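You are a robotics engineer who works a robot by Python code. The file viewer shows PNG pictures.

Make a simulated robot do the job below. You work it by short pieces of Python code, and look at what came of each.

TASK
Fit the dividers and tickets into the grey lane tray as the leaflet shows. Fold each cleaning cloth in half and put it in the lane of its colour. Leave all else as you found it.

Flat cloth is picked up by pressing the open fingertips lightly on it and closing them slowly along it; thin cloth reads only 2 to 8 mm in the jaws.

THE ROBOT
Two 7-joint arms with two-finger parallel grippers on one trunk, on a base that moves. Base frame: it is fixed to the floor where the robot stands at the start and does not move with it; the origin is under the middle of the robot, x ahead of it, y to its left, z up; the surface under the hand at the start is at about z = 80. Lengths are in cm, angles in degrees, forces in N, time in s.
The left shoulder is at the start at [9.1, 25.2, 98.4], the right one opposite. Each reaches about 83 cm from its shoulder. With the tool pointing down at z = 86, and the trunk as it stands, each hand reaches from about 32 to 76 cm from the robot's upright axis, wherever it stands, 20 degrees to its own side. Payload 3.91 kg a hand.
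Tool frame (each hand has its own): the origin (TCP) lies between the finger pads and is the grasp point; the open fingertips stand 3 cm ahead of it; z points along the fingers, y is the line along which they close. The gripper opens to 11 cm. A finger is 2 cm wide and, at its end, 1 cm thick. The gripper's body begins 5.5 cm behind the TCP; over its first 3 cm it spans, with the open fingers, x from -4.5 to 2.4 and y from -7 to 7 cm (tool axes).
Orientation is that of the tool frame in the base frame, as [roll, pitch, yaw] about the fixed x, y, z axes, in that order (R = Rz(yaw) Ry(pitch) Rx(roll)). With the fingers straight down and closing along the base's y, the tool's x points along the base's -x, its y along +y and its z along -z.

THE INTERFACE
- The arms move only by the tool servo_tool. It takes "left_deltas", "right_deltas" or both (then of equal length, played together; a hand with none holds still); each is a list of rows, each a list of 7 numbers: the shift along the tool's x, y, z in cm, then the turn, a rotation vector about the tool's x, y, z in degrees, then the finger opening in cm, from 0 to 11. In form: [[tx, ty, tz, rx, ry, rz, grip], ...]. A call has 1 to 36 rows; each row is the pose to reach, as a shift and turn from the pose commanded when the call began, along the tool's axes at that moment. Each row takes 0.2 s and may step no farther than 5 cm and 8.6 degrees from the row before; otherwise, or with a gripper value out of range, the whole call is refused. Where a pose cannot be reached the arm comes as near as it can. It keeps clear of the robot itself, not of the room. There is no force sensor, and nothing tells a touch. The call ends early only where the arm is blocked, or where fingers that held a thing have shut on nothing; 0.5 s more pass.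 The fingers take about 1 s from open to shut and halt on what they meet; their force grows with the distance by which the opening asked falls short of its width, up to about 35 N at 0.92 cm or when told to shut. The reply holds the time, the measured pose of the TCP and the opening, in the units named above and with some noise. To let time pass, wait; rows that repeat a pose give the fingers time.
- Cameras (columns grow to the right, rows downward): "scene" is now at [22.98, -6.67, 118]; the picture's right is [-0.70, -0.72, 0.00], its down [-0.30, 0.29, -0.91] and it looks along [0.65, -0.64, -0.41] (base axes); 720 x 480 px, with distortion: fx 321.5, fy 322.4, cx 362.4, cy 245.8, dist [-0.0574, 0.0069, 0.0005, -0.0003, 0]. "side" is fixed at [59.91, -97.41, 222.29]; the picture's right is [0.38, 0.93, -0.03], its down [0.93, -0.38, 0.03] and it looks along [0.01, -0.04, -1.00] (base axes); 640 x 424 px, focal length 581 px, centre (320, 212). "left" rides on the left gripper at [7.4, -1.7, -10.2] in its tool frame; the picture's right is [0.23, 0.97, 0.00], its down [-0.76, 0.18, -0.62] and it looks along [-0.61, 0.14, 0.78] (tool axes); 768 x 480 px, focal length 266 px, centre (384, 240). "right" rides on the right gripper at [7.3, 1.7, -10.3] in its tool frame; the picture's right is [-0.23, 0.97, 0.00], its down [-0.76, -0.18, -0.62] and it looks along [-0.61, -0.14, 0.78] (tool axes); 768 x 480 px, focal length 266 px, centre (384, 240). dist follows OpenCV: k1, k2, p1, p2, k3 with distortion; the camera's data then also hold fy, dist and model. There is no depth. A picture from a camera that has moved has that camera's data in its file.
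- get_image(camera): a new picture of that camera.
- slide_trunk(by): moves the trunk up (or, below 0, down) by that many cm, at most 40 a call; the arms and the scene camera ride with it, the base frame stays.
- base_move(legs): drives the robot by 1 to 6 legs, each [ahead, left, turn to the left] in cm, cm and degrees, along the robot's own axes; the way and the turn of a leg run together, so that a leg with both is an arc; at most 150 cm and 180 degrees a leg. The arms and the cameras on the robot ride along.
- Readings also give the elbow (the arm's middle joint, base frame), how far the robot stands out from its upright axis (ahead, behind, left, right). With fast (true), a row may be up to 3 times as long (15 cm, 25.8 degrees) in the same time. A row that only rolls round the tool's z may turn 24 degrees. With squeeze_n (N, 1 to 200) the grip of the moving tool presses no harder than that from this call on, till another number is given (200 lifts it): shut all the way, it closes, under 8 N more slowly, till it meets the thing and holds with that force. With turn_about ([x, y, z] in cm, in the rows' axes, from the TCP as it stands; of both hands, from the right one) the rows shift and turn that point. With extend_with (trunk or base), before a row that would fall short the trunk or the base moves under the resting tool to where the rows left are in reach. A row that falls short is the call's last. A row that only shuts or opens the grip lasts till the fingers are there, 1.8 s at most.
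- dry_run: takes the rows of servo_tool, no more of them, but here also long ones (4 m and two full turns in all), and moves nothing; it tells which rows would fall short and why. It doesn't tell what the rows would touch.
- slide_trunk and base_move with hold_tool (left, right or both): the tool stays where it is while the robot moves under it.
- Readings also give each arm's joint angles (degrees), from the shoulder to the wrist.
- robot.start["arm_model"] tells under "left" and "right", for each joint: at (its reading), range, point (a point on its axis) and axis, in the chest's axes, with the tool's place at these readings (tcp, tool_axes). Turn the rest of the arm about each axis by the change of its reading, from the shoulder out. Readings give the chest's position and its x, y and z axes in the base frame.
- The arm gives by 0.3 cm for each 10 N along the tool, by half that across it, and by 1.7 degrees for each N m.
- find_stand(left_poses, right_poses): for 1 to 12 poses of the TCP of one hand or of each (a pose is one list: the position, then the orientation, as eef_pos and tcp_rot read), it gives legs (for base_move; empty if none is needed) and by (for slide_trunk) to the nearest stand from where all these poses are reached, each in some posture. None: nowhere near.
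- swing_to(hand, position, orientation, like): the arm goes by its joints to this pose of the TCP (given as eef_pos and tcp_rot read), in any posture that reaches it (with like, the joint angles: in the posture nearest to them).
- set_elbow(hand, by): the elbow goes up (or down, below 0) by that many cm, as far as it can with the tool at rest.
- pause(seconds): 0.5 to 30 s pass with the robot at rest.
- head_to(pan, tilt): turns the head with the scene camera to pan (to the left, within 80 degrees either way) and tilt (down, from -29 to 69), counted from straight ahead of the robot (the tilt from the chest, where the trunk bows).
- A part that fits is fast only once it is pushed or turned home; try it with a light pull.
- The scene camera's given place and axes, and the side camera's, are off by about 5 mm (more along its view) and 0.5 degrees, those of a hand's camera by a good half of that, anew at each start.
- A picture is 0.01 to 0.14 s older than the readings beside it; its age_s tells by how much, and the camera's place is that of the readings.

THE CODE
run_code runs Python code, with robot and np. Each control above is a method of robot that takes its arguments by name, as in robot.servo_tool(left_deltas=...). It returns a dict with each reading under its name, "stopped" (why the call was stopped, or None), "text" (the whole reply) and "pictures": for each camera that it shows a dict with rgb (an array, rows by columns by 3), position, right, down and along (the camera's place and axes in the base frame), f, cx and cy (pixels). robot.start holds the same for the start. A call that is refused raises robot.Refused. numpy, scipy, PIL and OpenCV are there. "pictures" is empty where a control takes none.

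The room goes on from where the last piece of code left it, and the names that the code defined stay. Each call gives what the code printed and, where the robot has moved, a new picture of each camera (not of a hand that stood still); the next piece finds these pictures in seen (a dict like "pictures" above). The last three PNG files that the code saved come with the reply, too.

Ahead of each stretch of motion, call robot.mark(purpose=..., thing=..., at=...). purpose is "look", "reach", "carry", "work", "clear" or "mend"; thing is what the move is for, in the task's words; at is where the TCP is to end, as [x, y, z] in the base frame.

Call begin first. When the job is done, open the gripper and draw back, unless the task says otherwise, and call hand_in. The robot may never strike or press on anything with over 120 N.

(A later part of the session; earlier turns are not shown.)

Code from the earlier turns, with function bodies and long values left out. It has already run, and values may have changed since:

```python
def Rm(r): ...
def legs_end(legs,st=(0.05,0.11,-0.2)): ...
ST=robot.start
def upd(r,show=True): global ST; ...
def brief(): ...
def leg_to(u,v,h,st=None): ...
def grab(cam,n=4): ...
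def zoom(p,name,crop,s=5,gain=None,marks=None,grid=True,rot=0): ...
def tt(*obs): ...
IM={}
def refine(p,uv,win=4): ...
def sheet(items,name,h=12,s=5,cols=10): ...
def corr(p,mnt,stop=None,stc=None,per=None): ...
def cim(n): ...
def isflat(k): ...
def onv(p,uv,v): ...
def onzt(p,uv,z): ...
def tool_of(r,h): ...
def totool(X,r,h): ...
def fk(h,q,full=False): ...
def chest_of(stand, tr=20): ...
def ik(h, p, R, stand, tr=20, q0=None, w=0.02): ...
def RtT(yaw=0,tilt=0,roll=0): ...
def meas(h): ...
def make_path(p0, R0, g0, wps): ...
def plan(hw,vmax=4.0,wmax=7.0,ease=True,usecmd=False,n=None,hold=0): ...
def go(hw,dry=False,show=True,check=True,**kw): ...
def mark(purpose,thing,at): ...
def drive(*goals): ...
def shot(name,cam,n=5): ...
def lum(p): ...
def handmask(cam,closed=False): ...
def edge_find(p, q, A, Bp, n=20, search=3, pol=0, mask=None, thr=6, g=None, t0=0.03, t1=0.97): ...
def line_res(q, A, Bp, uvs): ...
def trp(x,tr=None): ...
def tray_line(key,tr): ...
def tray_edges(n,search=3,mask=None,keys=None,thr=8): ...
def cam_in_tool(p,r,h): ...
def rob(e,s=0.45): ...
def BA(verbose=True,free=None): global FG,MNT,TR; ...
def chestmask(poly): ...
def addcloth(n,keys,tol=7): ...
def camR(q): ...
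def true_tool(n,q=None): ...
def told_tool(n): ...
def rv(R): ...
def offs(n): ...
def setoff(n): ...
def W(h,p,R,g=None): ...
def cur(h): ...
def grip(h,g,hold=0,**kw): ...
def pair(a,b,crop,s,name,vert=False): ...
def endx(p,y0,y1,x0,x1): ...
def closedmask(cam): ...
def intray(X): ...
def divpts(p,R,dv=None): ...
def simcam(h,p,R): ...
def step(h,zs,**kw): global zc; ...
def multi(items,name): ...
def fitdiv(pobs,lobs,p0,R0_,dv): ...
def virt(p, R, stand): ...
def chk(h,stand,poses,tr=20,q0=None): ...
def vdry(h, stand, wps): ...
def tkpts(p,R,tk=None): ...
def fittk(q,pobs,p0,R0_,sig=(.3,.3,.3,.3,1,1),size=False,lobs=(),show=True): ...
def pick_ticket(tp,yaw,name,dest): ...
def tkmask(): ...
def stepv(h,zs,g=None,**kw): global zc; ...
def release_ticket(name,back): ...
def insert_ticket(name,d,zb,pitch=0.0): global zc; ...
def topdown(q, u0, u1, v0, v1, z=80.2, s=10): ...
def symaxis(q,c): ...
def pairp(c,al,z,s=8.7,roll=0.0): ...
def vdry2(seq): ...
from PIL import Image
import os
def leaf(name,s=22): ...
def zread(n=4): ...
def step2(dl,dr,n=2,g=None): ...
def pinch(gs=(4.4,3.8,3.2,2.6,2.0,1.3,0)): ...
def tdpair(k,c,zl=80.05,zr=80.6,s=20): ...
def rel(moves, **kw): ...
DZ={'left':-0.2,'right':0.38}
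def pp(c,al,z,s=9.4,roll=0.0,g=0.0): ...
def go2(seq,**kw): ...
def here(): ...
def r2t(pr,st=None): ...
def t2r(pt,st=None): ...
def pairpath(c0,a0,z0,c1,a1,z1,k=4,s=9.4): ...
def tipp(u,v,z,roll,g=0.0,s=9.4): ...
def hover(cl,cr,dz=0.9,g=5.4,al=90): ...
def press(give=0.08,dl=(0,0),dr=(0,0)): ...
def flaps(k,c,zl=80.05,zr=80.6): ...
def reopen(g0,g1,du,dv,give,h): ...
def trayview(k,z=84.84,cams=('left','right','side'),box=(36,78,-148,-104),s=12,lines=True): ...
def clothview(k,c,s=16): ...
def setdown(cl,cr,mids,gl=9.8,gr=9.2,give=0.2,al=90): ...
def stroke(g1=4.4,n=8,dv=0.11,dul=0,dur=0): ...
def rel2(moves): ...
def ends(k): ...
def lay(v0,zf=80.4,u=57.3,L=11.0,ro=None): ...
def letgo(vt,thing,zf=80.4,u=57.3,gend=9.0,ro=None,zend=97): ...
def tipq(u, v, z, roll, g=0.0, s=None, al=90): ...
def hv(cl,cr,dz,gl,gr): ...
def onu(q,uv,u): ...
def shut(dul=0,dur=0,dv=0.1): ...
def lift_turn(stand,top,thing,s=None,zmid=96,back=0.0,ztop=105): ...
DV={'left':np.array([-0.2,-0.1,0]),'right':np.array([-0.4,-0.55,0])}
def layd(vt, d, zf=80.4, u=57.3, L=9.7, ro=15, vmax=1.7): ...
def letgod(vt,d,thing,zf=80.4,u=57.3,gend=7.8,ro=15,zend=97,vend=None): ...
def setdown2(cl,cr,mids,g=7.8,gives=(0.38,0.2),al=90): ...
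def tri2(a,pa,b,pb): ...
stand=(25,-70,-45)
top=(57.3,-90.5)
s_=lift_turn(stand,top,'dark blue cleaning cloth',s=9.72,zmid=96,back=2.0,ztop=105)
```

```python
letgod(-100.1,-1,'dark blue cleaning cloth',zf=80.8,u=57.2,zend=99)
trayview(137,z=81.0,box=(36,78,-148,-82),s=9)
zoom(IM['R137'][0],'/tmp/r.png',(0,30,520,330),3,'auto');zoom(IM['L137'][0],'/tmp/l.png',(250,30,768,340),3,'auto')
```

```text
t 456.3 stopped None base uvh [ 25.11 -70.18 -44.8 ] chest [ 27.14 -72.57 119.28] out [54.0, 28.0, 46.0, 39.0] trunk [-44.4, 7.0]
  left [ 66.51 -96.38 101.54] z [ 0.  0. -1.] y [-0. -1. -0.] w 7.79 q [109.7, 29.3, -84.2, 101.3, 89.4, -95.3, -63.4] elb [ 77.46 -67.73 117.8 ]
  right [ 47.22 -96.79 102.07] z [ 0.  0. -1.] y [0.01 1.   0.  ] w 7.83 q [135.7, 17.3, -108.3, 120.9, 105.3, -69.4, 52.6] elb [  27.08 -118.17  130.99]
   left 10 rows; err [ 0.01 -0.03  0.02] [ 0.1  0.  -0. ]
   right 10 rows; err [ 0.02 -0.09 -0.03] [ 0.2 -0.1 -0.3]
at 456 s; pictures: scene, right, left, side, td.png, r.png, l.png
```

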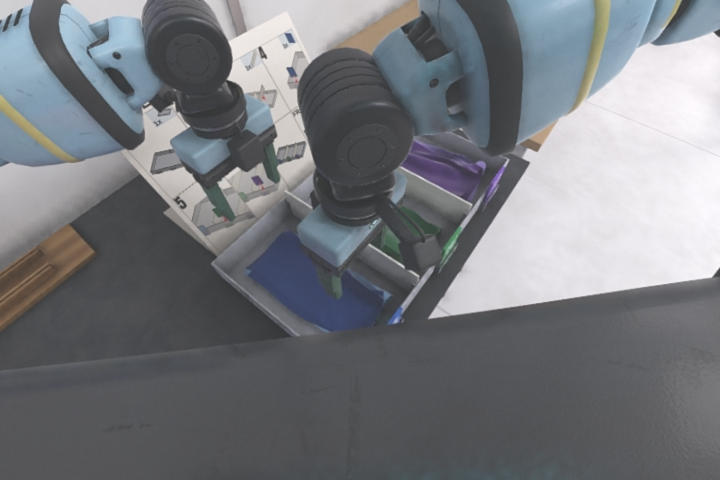

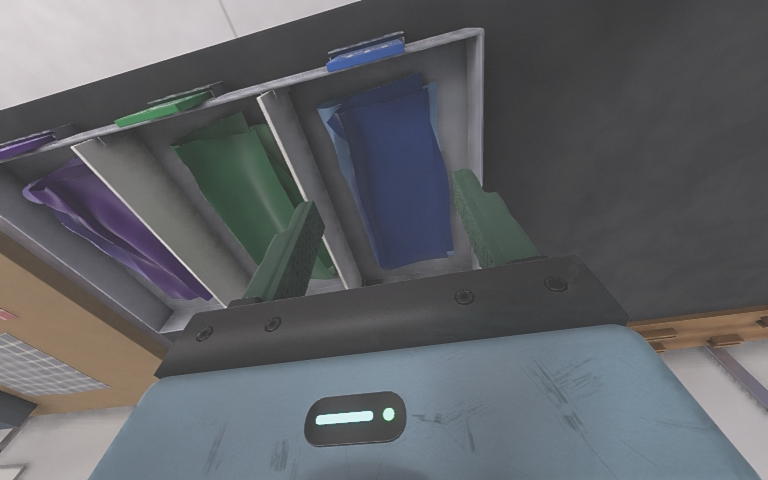

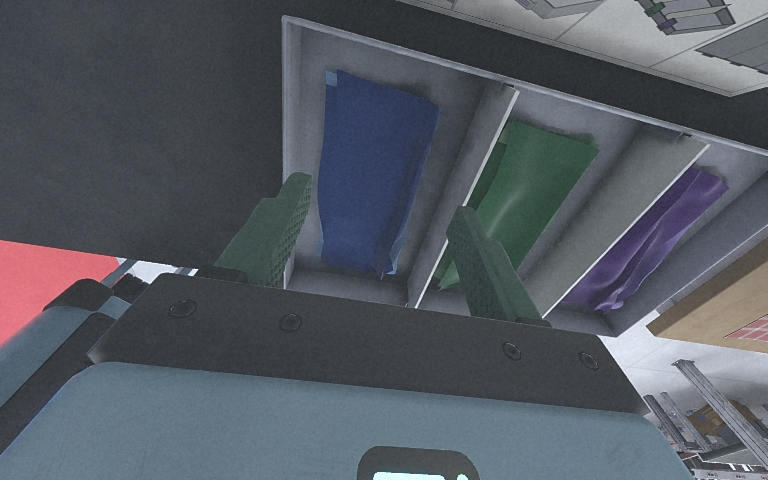

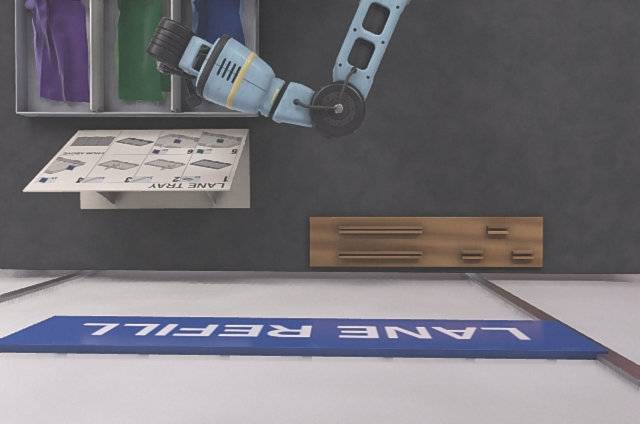

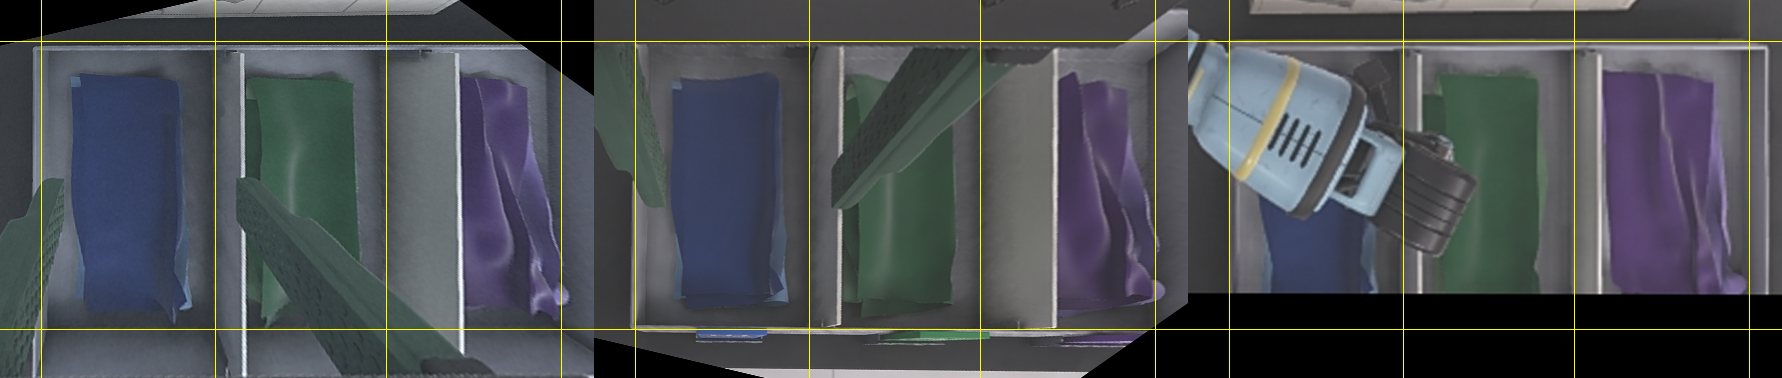

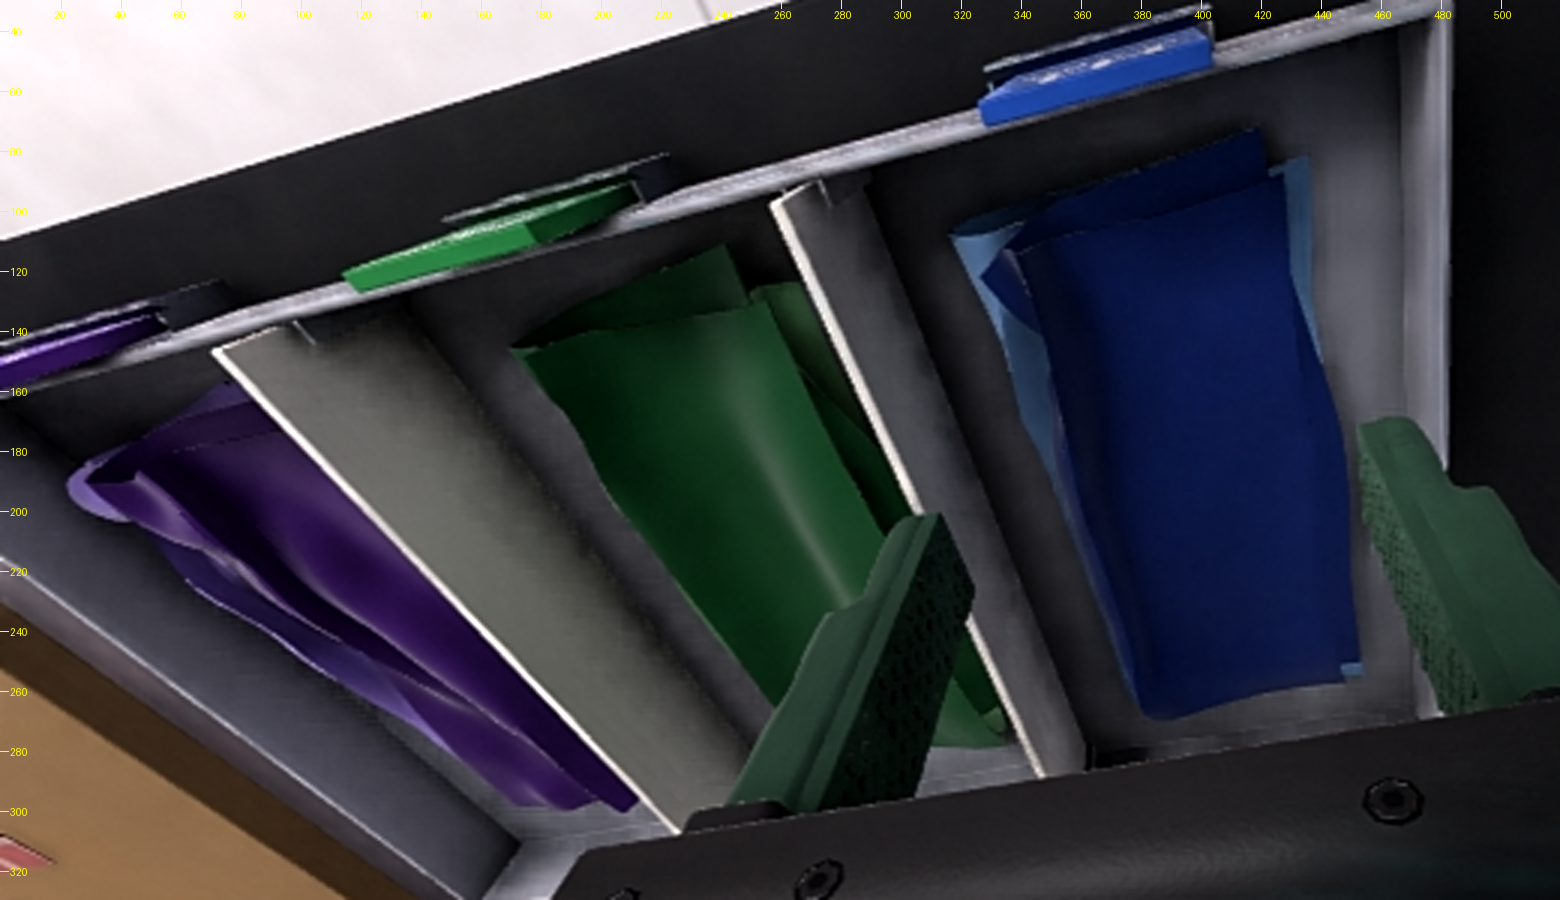

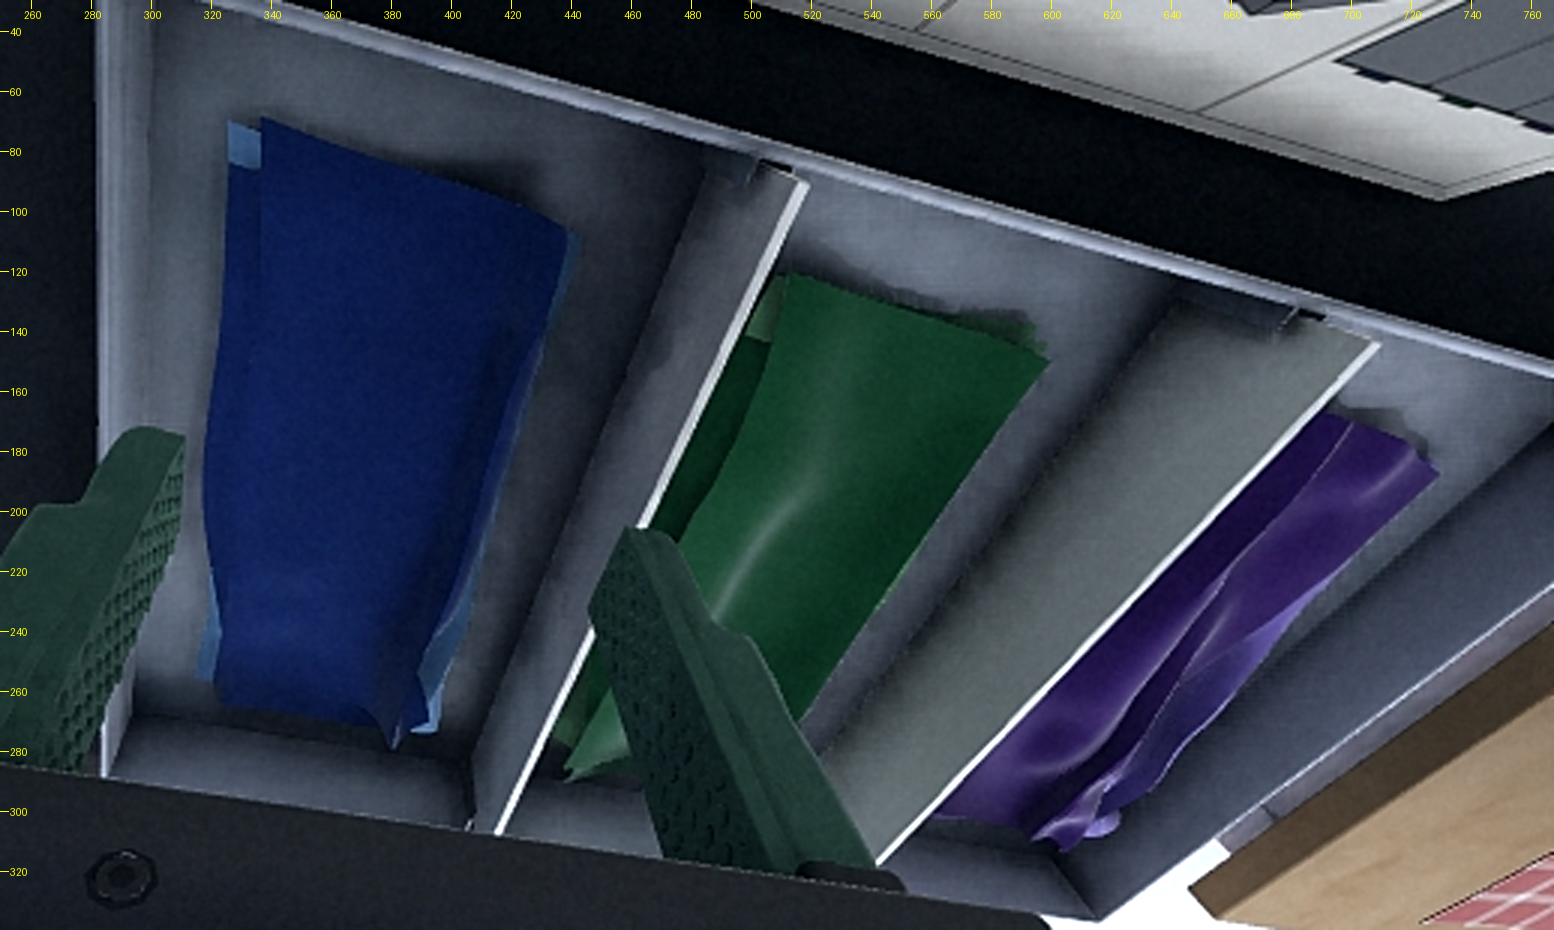

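```python
print('div1 far top',tri2('L137',(516.5,90.5),'R137',(346.5,288.5)))
print('div1 near top',tri2('L137',(415.5,307),'R137',(257.5,97.5)))
print('div2 near top (R ray at v=-124.98)')
for nm,n,p,v in (('div2 near','R137',(72,147),-124.98),('div2 far','L137',(708,144.5),-124.98),('div1 near','R137',(257.5,97.5),-105.98),('div1 far','L137',(516.5,90.5),-105.98)):
    h='left' if n[0]=='L' else 'right';off=np.r_[DV[h][:2],DZ[h]]
    X0=np.ravel(onzt(cim(n),np.array(p,float),80.0))-off;X1=np.ravel(onzt(cim(n),np.array(p,float),90.0))-off
    t=(v-X0[1])/(X1[1]-X0[1]);print(nm,(X0+t*(X1-X0)).round(2))
# tickets seen from the left hand on the purple stand, and now from the scene camera
shot('C137','scene',5);zoom(IM['C137'][0],'/tmp/c.png',(200,120,540,345),4,'auto')
zoom(IM['L127'][0],'/tmp/l.png',(70,230,330,300),5,'auto')
s0=np.asarray(robot.start['pictures']['side']['rgb'],np.uint8);s1=np.asarray(IM['S137'][0]['rgb']).astype(np.uint8)
Image.fromarray(np.hstack([s0,s1])).save('/tmp/s.png')
```

```text
div1 far top (array([  72.56, -108.63,   81.29]), 0.37)
div1 near top (array([  41.84, -106.9 ,   85.05]), 0.15)
div2 near top (R ray at v=-124.98)
div2 near [  41.44 -124.98   87.22]
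div2 far [  72.86 -124.98   87.06]
div1 near [  41.69 -105.98   86.9 ]
div1 far [  72.87 -105.98   86.61]
at 456 s; pictures: c.png, l.png, s.png
```

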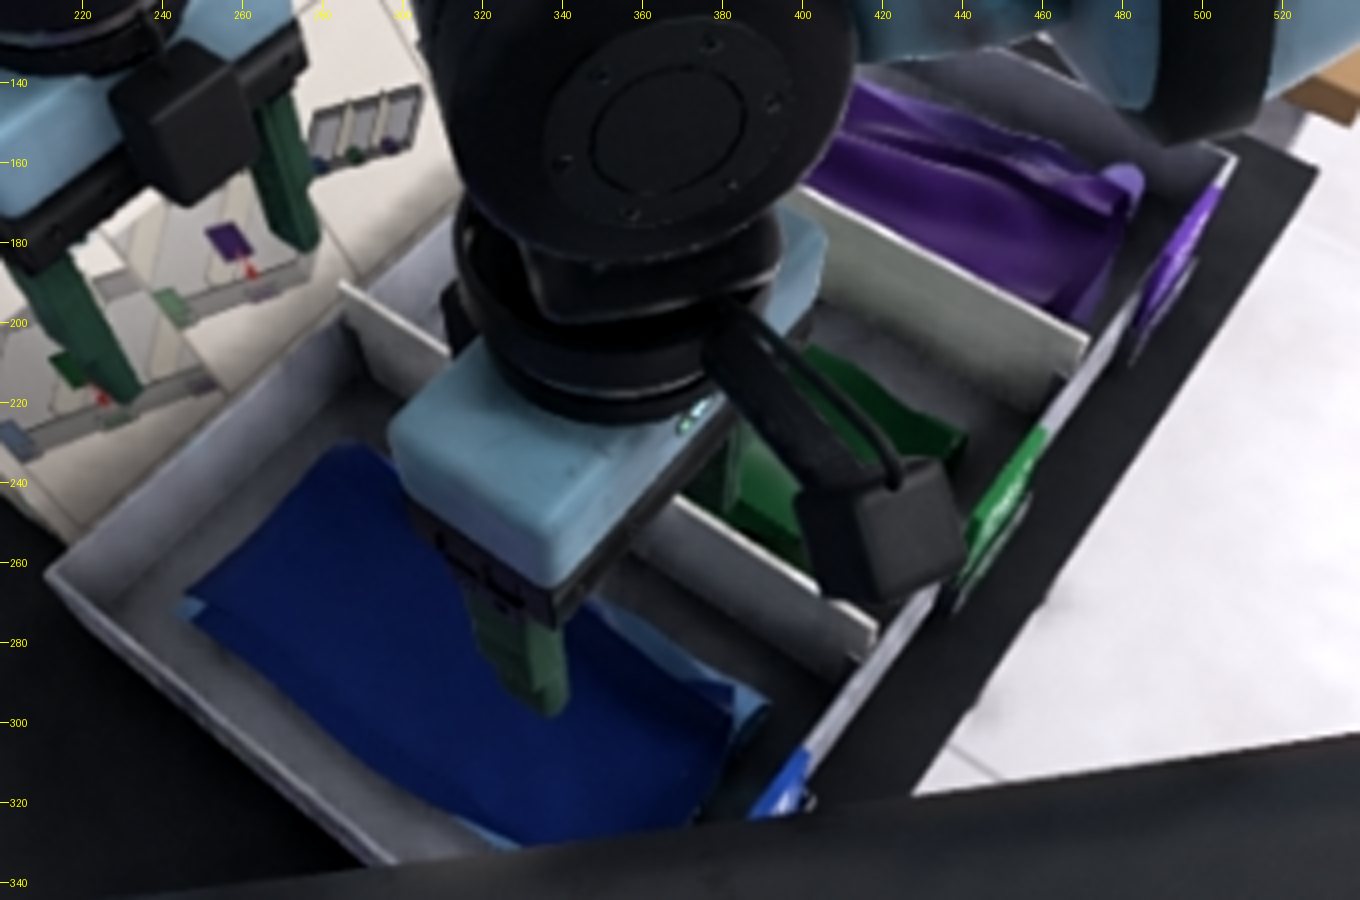

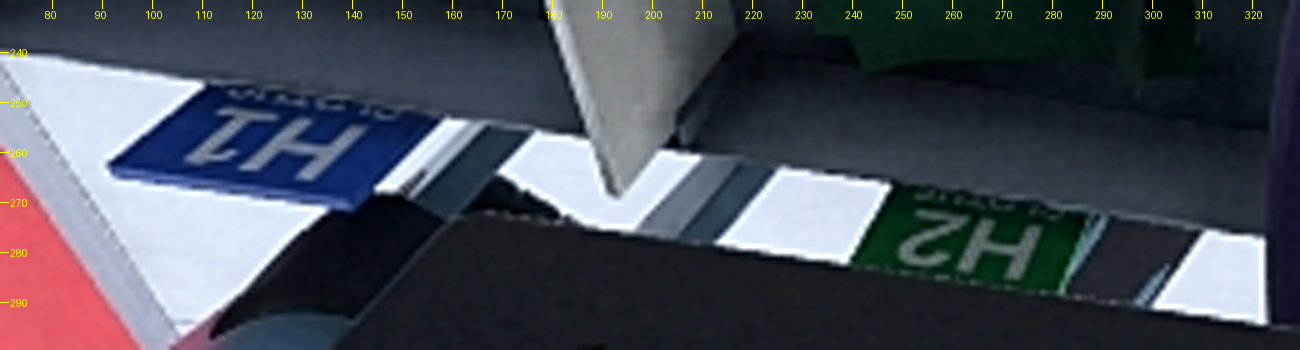

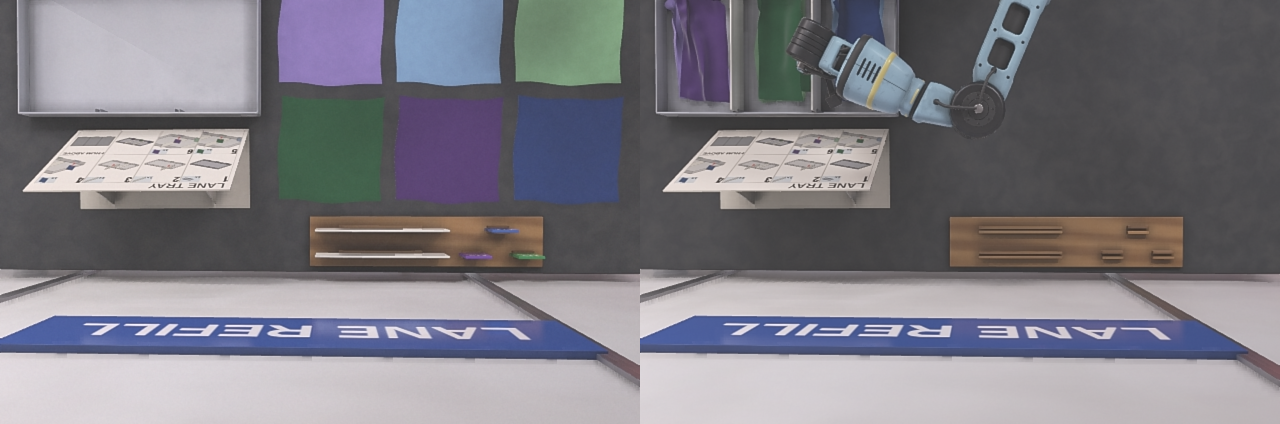

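```python
goal=tipp(55.5,-88.5,104.0,0,7.8,s=9.8)
rows,_=plan({h:[goal[h]] for h in goal},vmax=2.5,wmax=5)
t=robot.dry_run(left_deltas=rows['left'],right_deltas=rows['right'])['text'];print(t)
if 'every row is in reach' in t:
    mark('clear','grey lane tray',[55.5,-88.5,106.7])
    go2([goal],vmax=2.5,wmax=5)
    shot('S138','side',4);zoom(IM['S138'][0],'/tmp/s.png',(0,0,300,135),5,'auto',grid=False,rot=180)
```

```text
every row is in reach
t 458.0 stopped None base uvh [ 25.11 -70.18 -44.8 ] chest [ 27.16 -72.59 119.2 ] out [47.0, 28.0, 51.0, 34.0] trunk [-44.4, 7.0]
  left [ 64.77 -88.71 106.47] z [ 0. -0. -1.] y [-0. -1.  0.] w 7.79 q [114.3, 39.6, -80.3, 117.8, 97.2, -99.2, -56.4] elb [ 79.05 -61.87 120.21]
  right [ 45.45 -89.03 107.12] z [-0.   -0.01 -1.  ] y [-0.    1.   -0.01] w 7.83 q [142.2, 9.2, -99.3, 123.4, 114.1, -71.3, 62.6] elb [  29.63 -113.86  135.  ]
   left 6 rows; err [-0.03  0.04 -0.05] [ 0.  -0.1 -0. ]
   right 6 rows; err [-0.05  0.07  0.02] [-0.3  0.1  0.2]
at 458 s; pictures: scene, right, left, side, s.png
```

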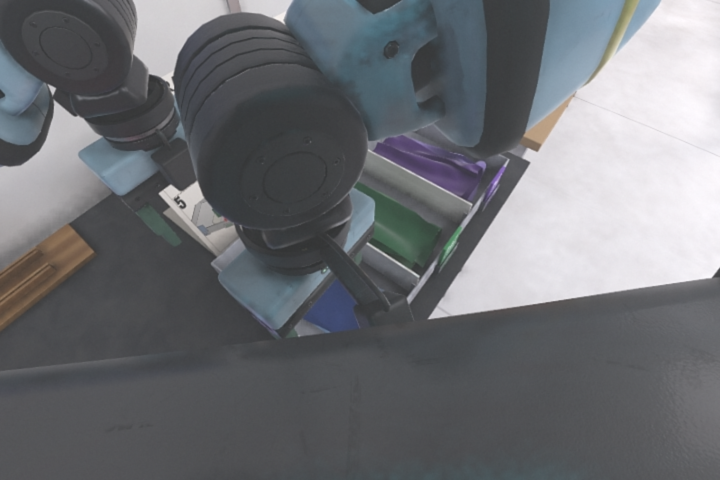

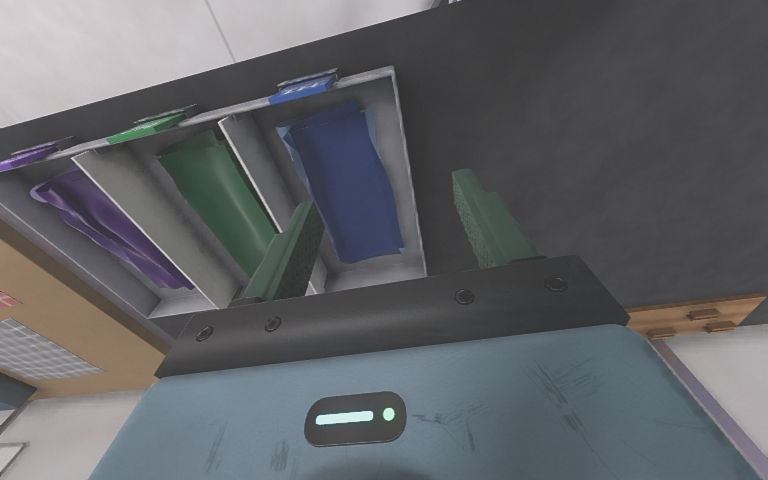

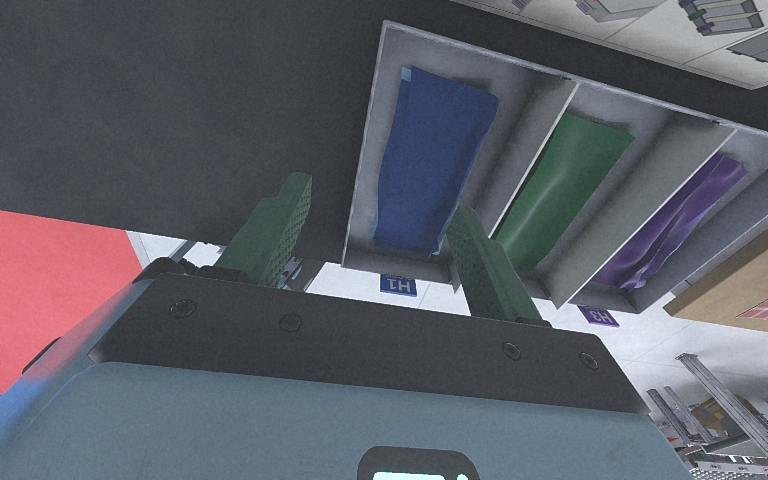

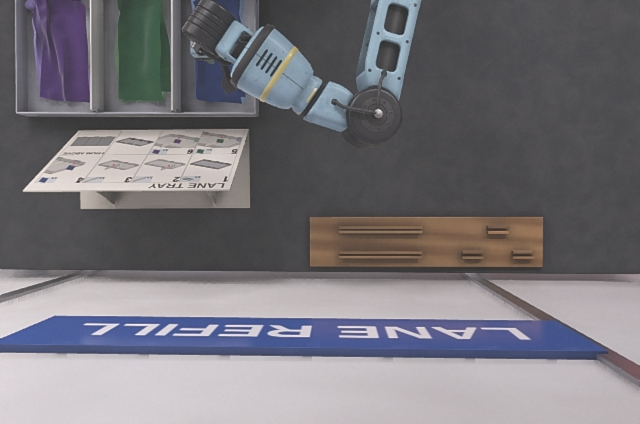

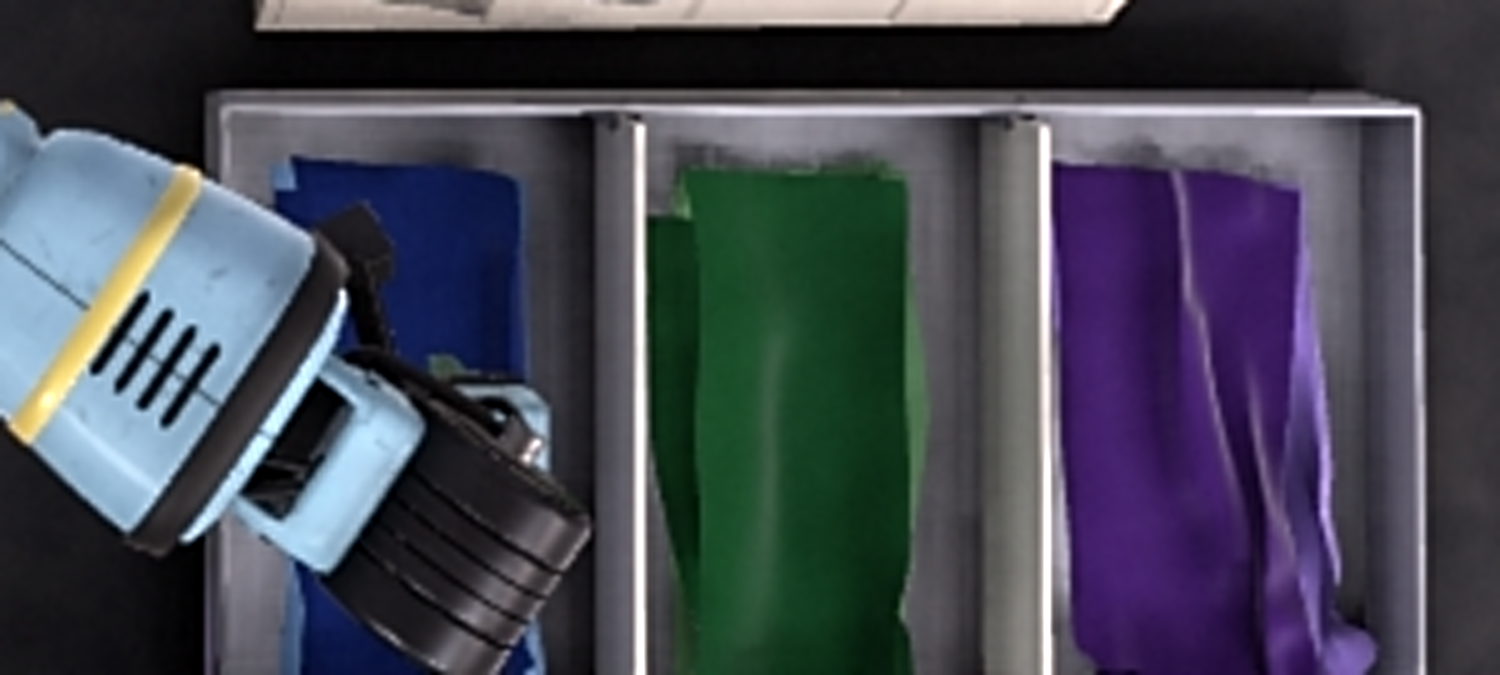

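```python
def trin(obs):
    A=np.zeros((3,3));bb=np.zeros(3);rs=[]
    for n,p in obs:
        h='left' if n[0]=='L' else 'right';off=np.array([-0.45,-0.15,DZ[h]]) if h=='left' else np.array([-0.25,-0.55,DZ[h]])
        X0=np.ravel(onzt(cim(n),np.array(p,float),80.0))-off;X1=np.ravel(onzt(cim(n),np.array(p,float),90.0))-off
        d=(X1-X0)/np.linalg.norm(X1-X0);M=np.eye(3)-np.outer(d,d);A+=M;bb+=M@X0;rs.append((X0,M))
    X=np.linalg.solve(A,bb);return X,[round(float(np.linalg.norm(M@(X-X0))),2) for X0,M in rs]
shot('L138','left',4);shot('R138','right',4)
ims=[]
for n,crop in (('L120',(295,50,365,120)),('L127',(180,20,250,90)),('L129',(80,0,150,70)),('L137',(475,100,545,170))):
    zoom(IM[n][0],'/tmp/t.png',crop,6,'auto');ims.append(np.array(Image.open('/tmp/t.png')))
ims2=[]
for n,crop in (('R120',(390,55,460,125)),('R127',(510,15,580,85)),('R129',(615,0,685,70)),('R137',(205,95,275,165))):
    zoom(IM[n][0],'/tmp/t.png',crop,6,'auto');ims2.append(np.array(Image.open('/tmp/t.png')))
os.remove('/tmp/t.png');Image.fromarray(np.vstack([np.hstack(ims),np.hstack(ims2)])).save('/tmp/k.png')
```

```text
at 458 s; pictures: k.png
```

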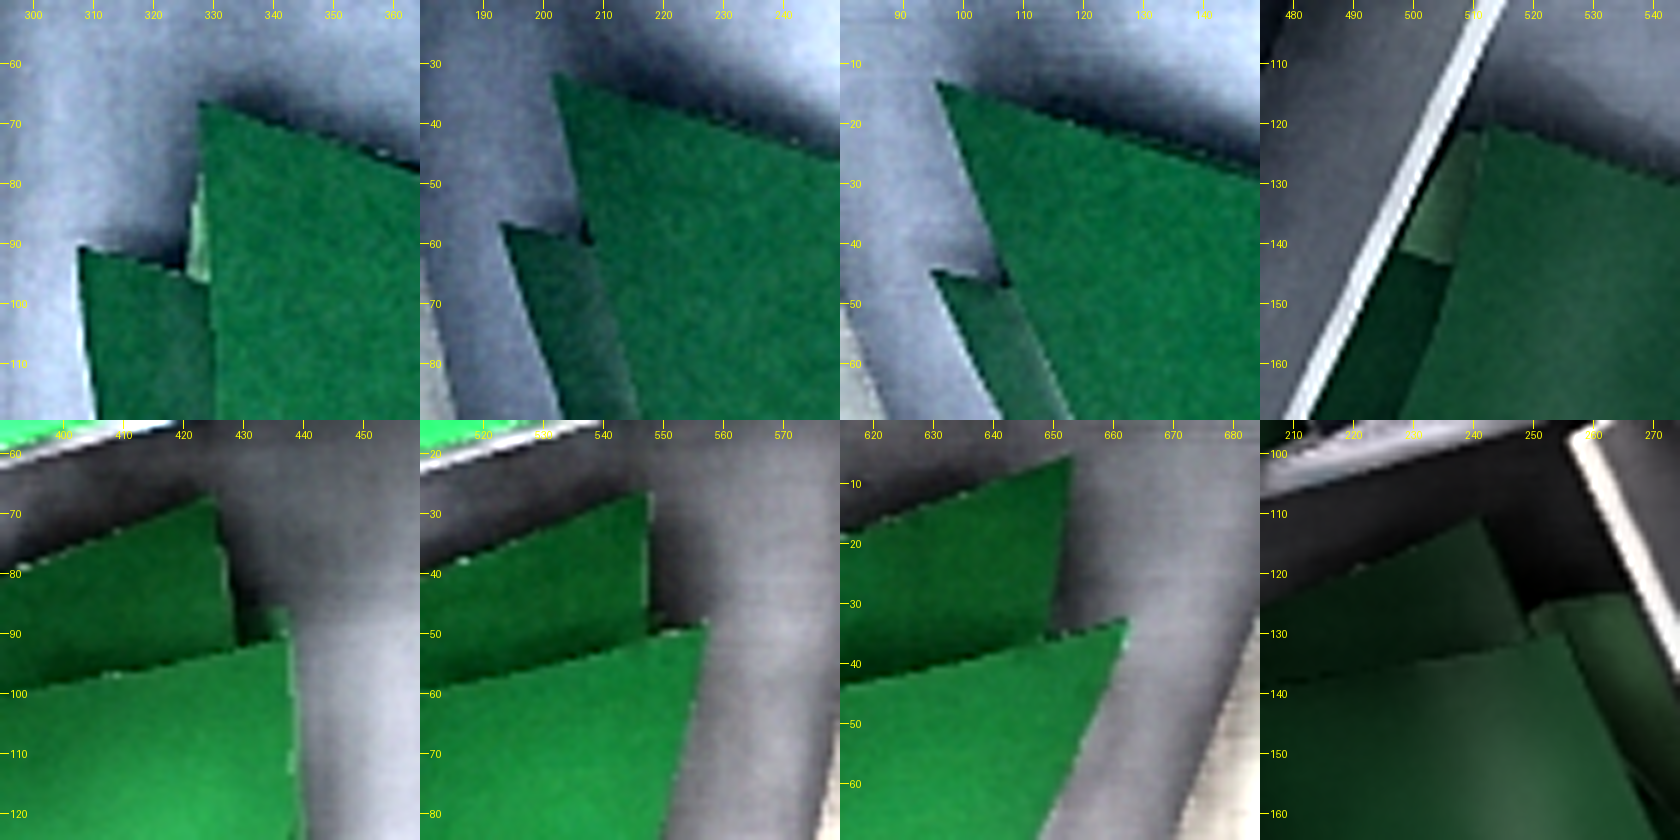

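```python
ft=trin([('L120',(327.5,66)),('L127',(201.5,31.5)),('L129',(95.5,13)),('L137',(512.5,120))])
fb=trin([('L120',(307.5,90.5)),('L127',(193,56.5)),('L129',(94.5,44.5))])
nb=trin([('R120',(425,67)),('R127',(547.5,26.5)),('R129',(653,5.5)),('R137',(241,111))])
nt=trin([('R120',(437.5,91.5)),('R127',(557.5,48.5)),('R129',(662.5,32.5)),('R137',(254,130.5))])
for n,x in (('far top',ft),('far bottom',fb),('near bottom',nb),('near top',nt)): print(n,x[0].round(2),x[1])
print('gaps',np.linalg.norm(ft[0]-fb[0]).round(2),np.linalg.norm(nt[0]-nb[0]).round(2))
```

```text
far top [  69.98 -109.45   81.55] [0.04, 0.03, 0.03, 0.04]
far bottom [  67.46 -107.64   80.59] [0.03, 0.04, 0.01]
near bottom [  43.19 -110.68   81.83] [0.11, 0.15, 0.23, 0.29]
near top [  45.16 -109.93   82.7 ] [0.08, 0.12, 0.2, 0.3]
gaps 3.25 2.28
at 458 s; pictures: none, as the robot has not moved
```

Request:
hand_in()

```text
Handed in.
```

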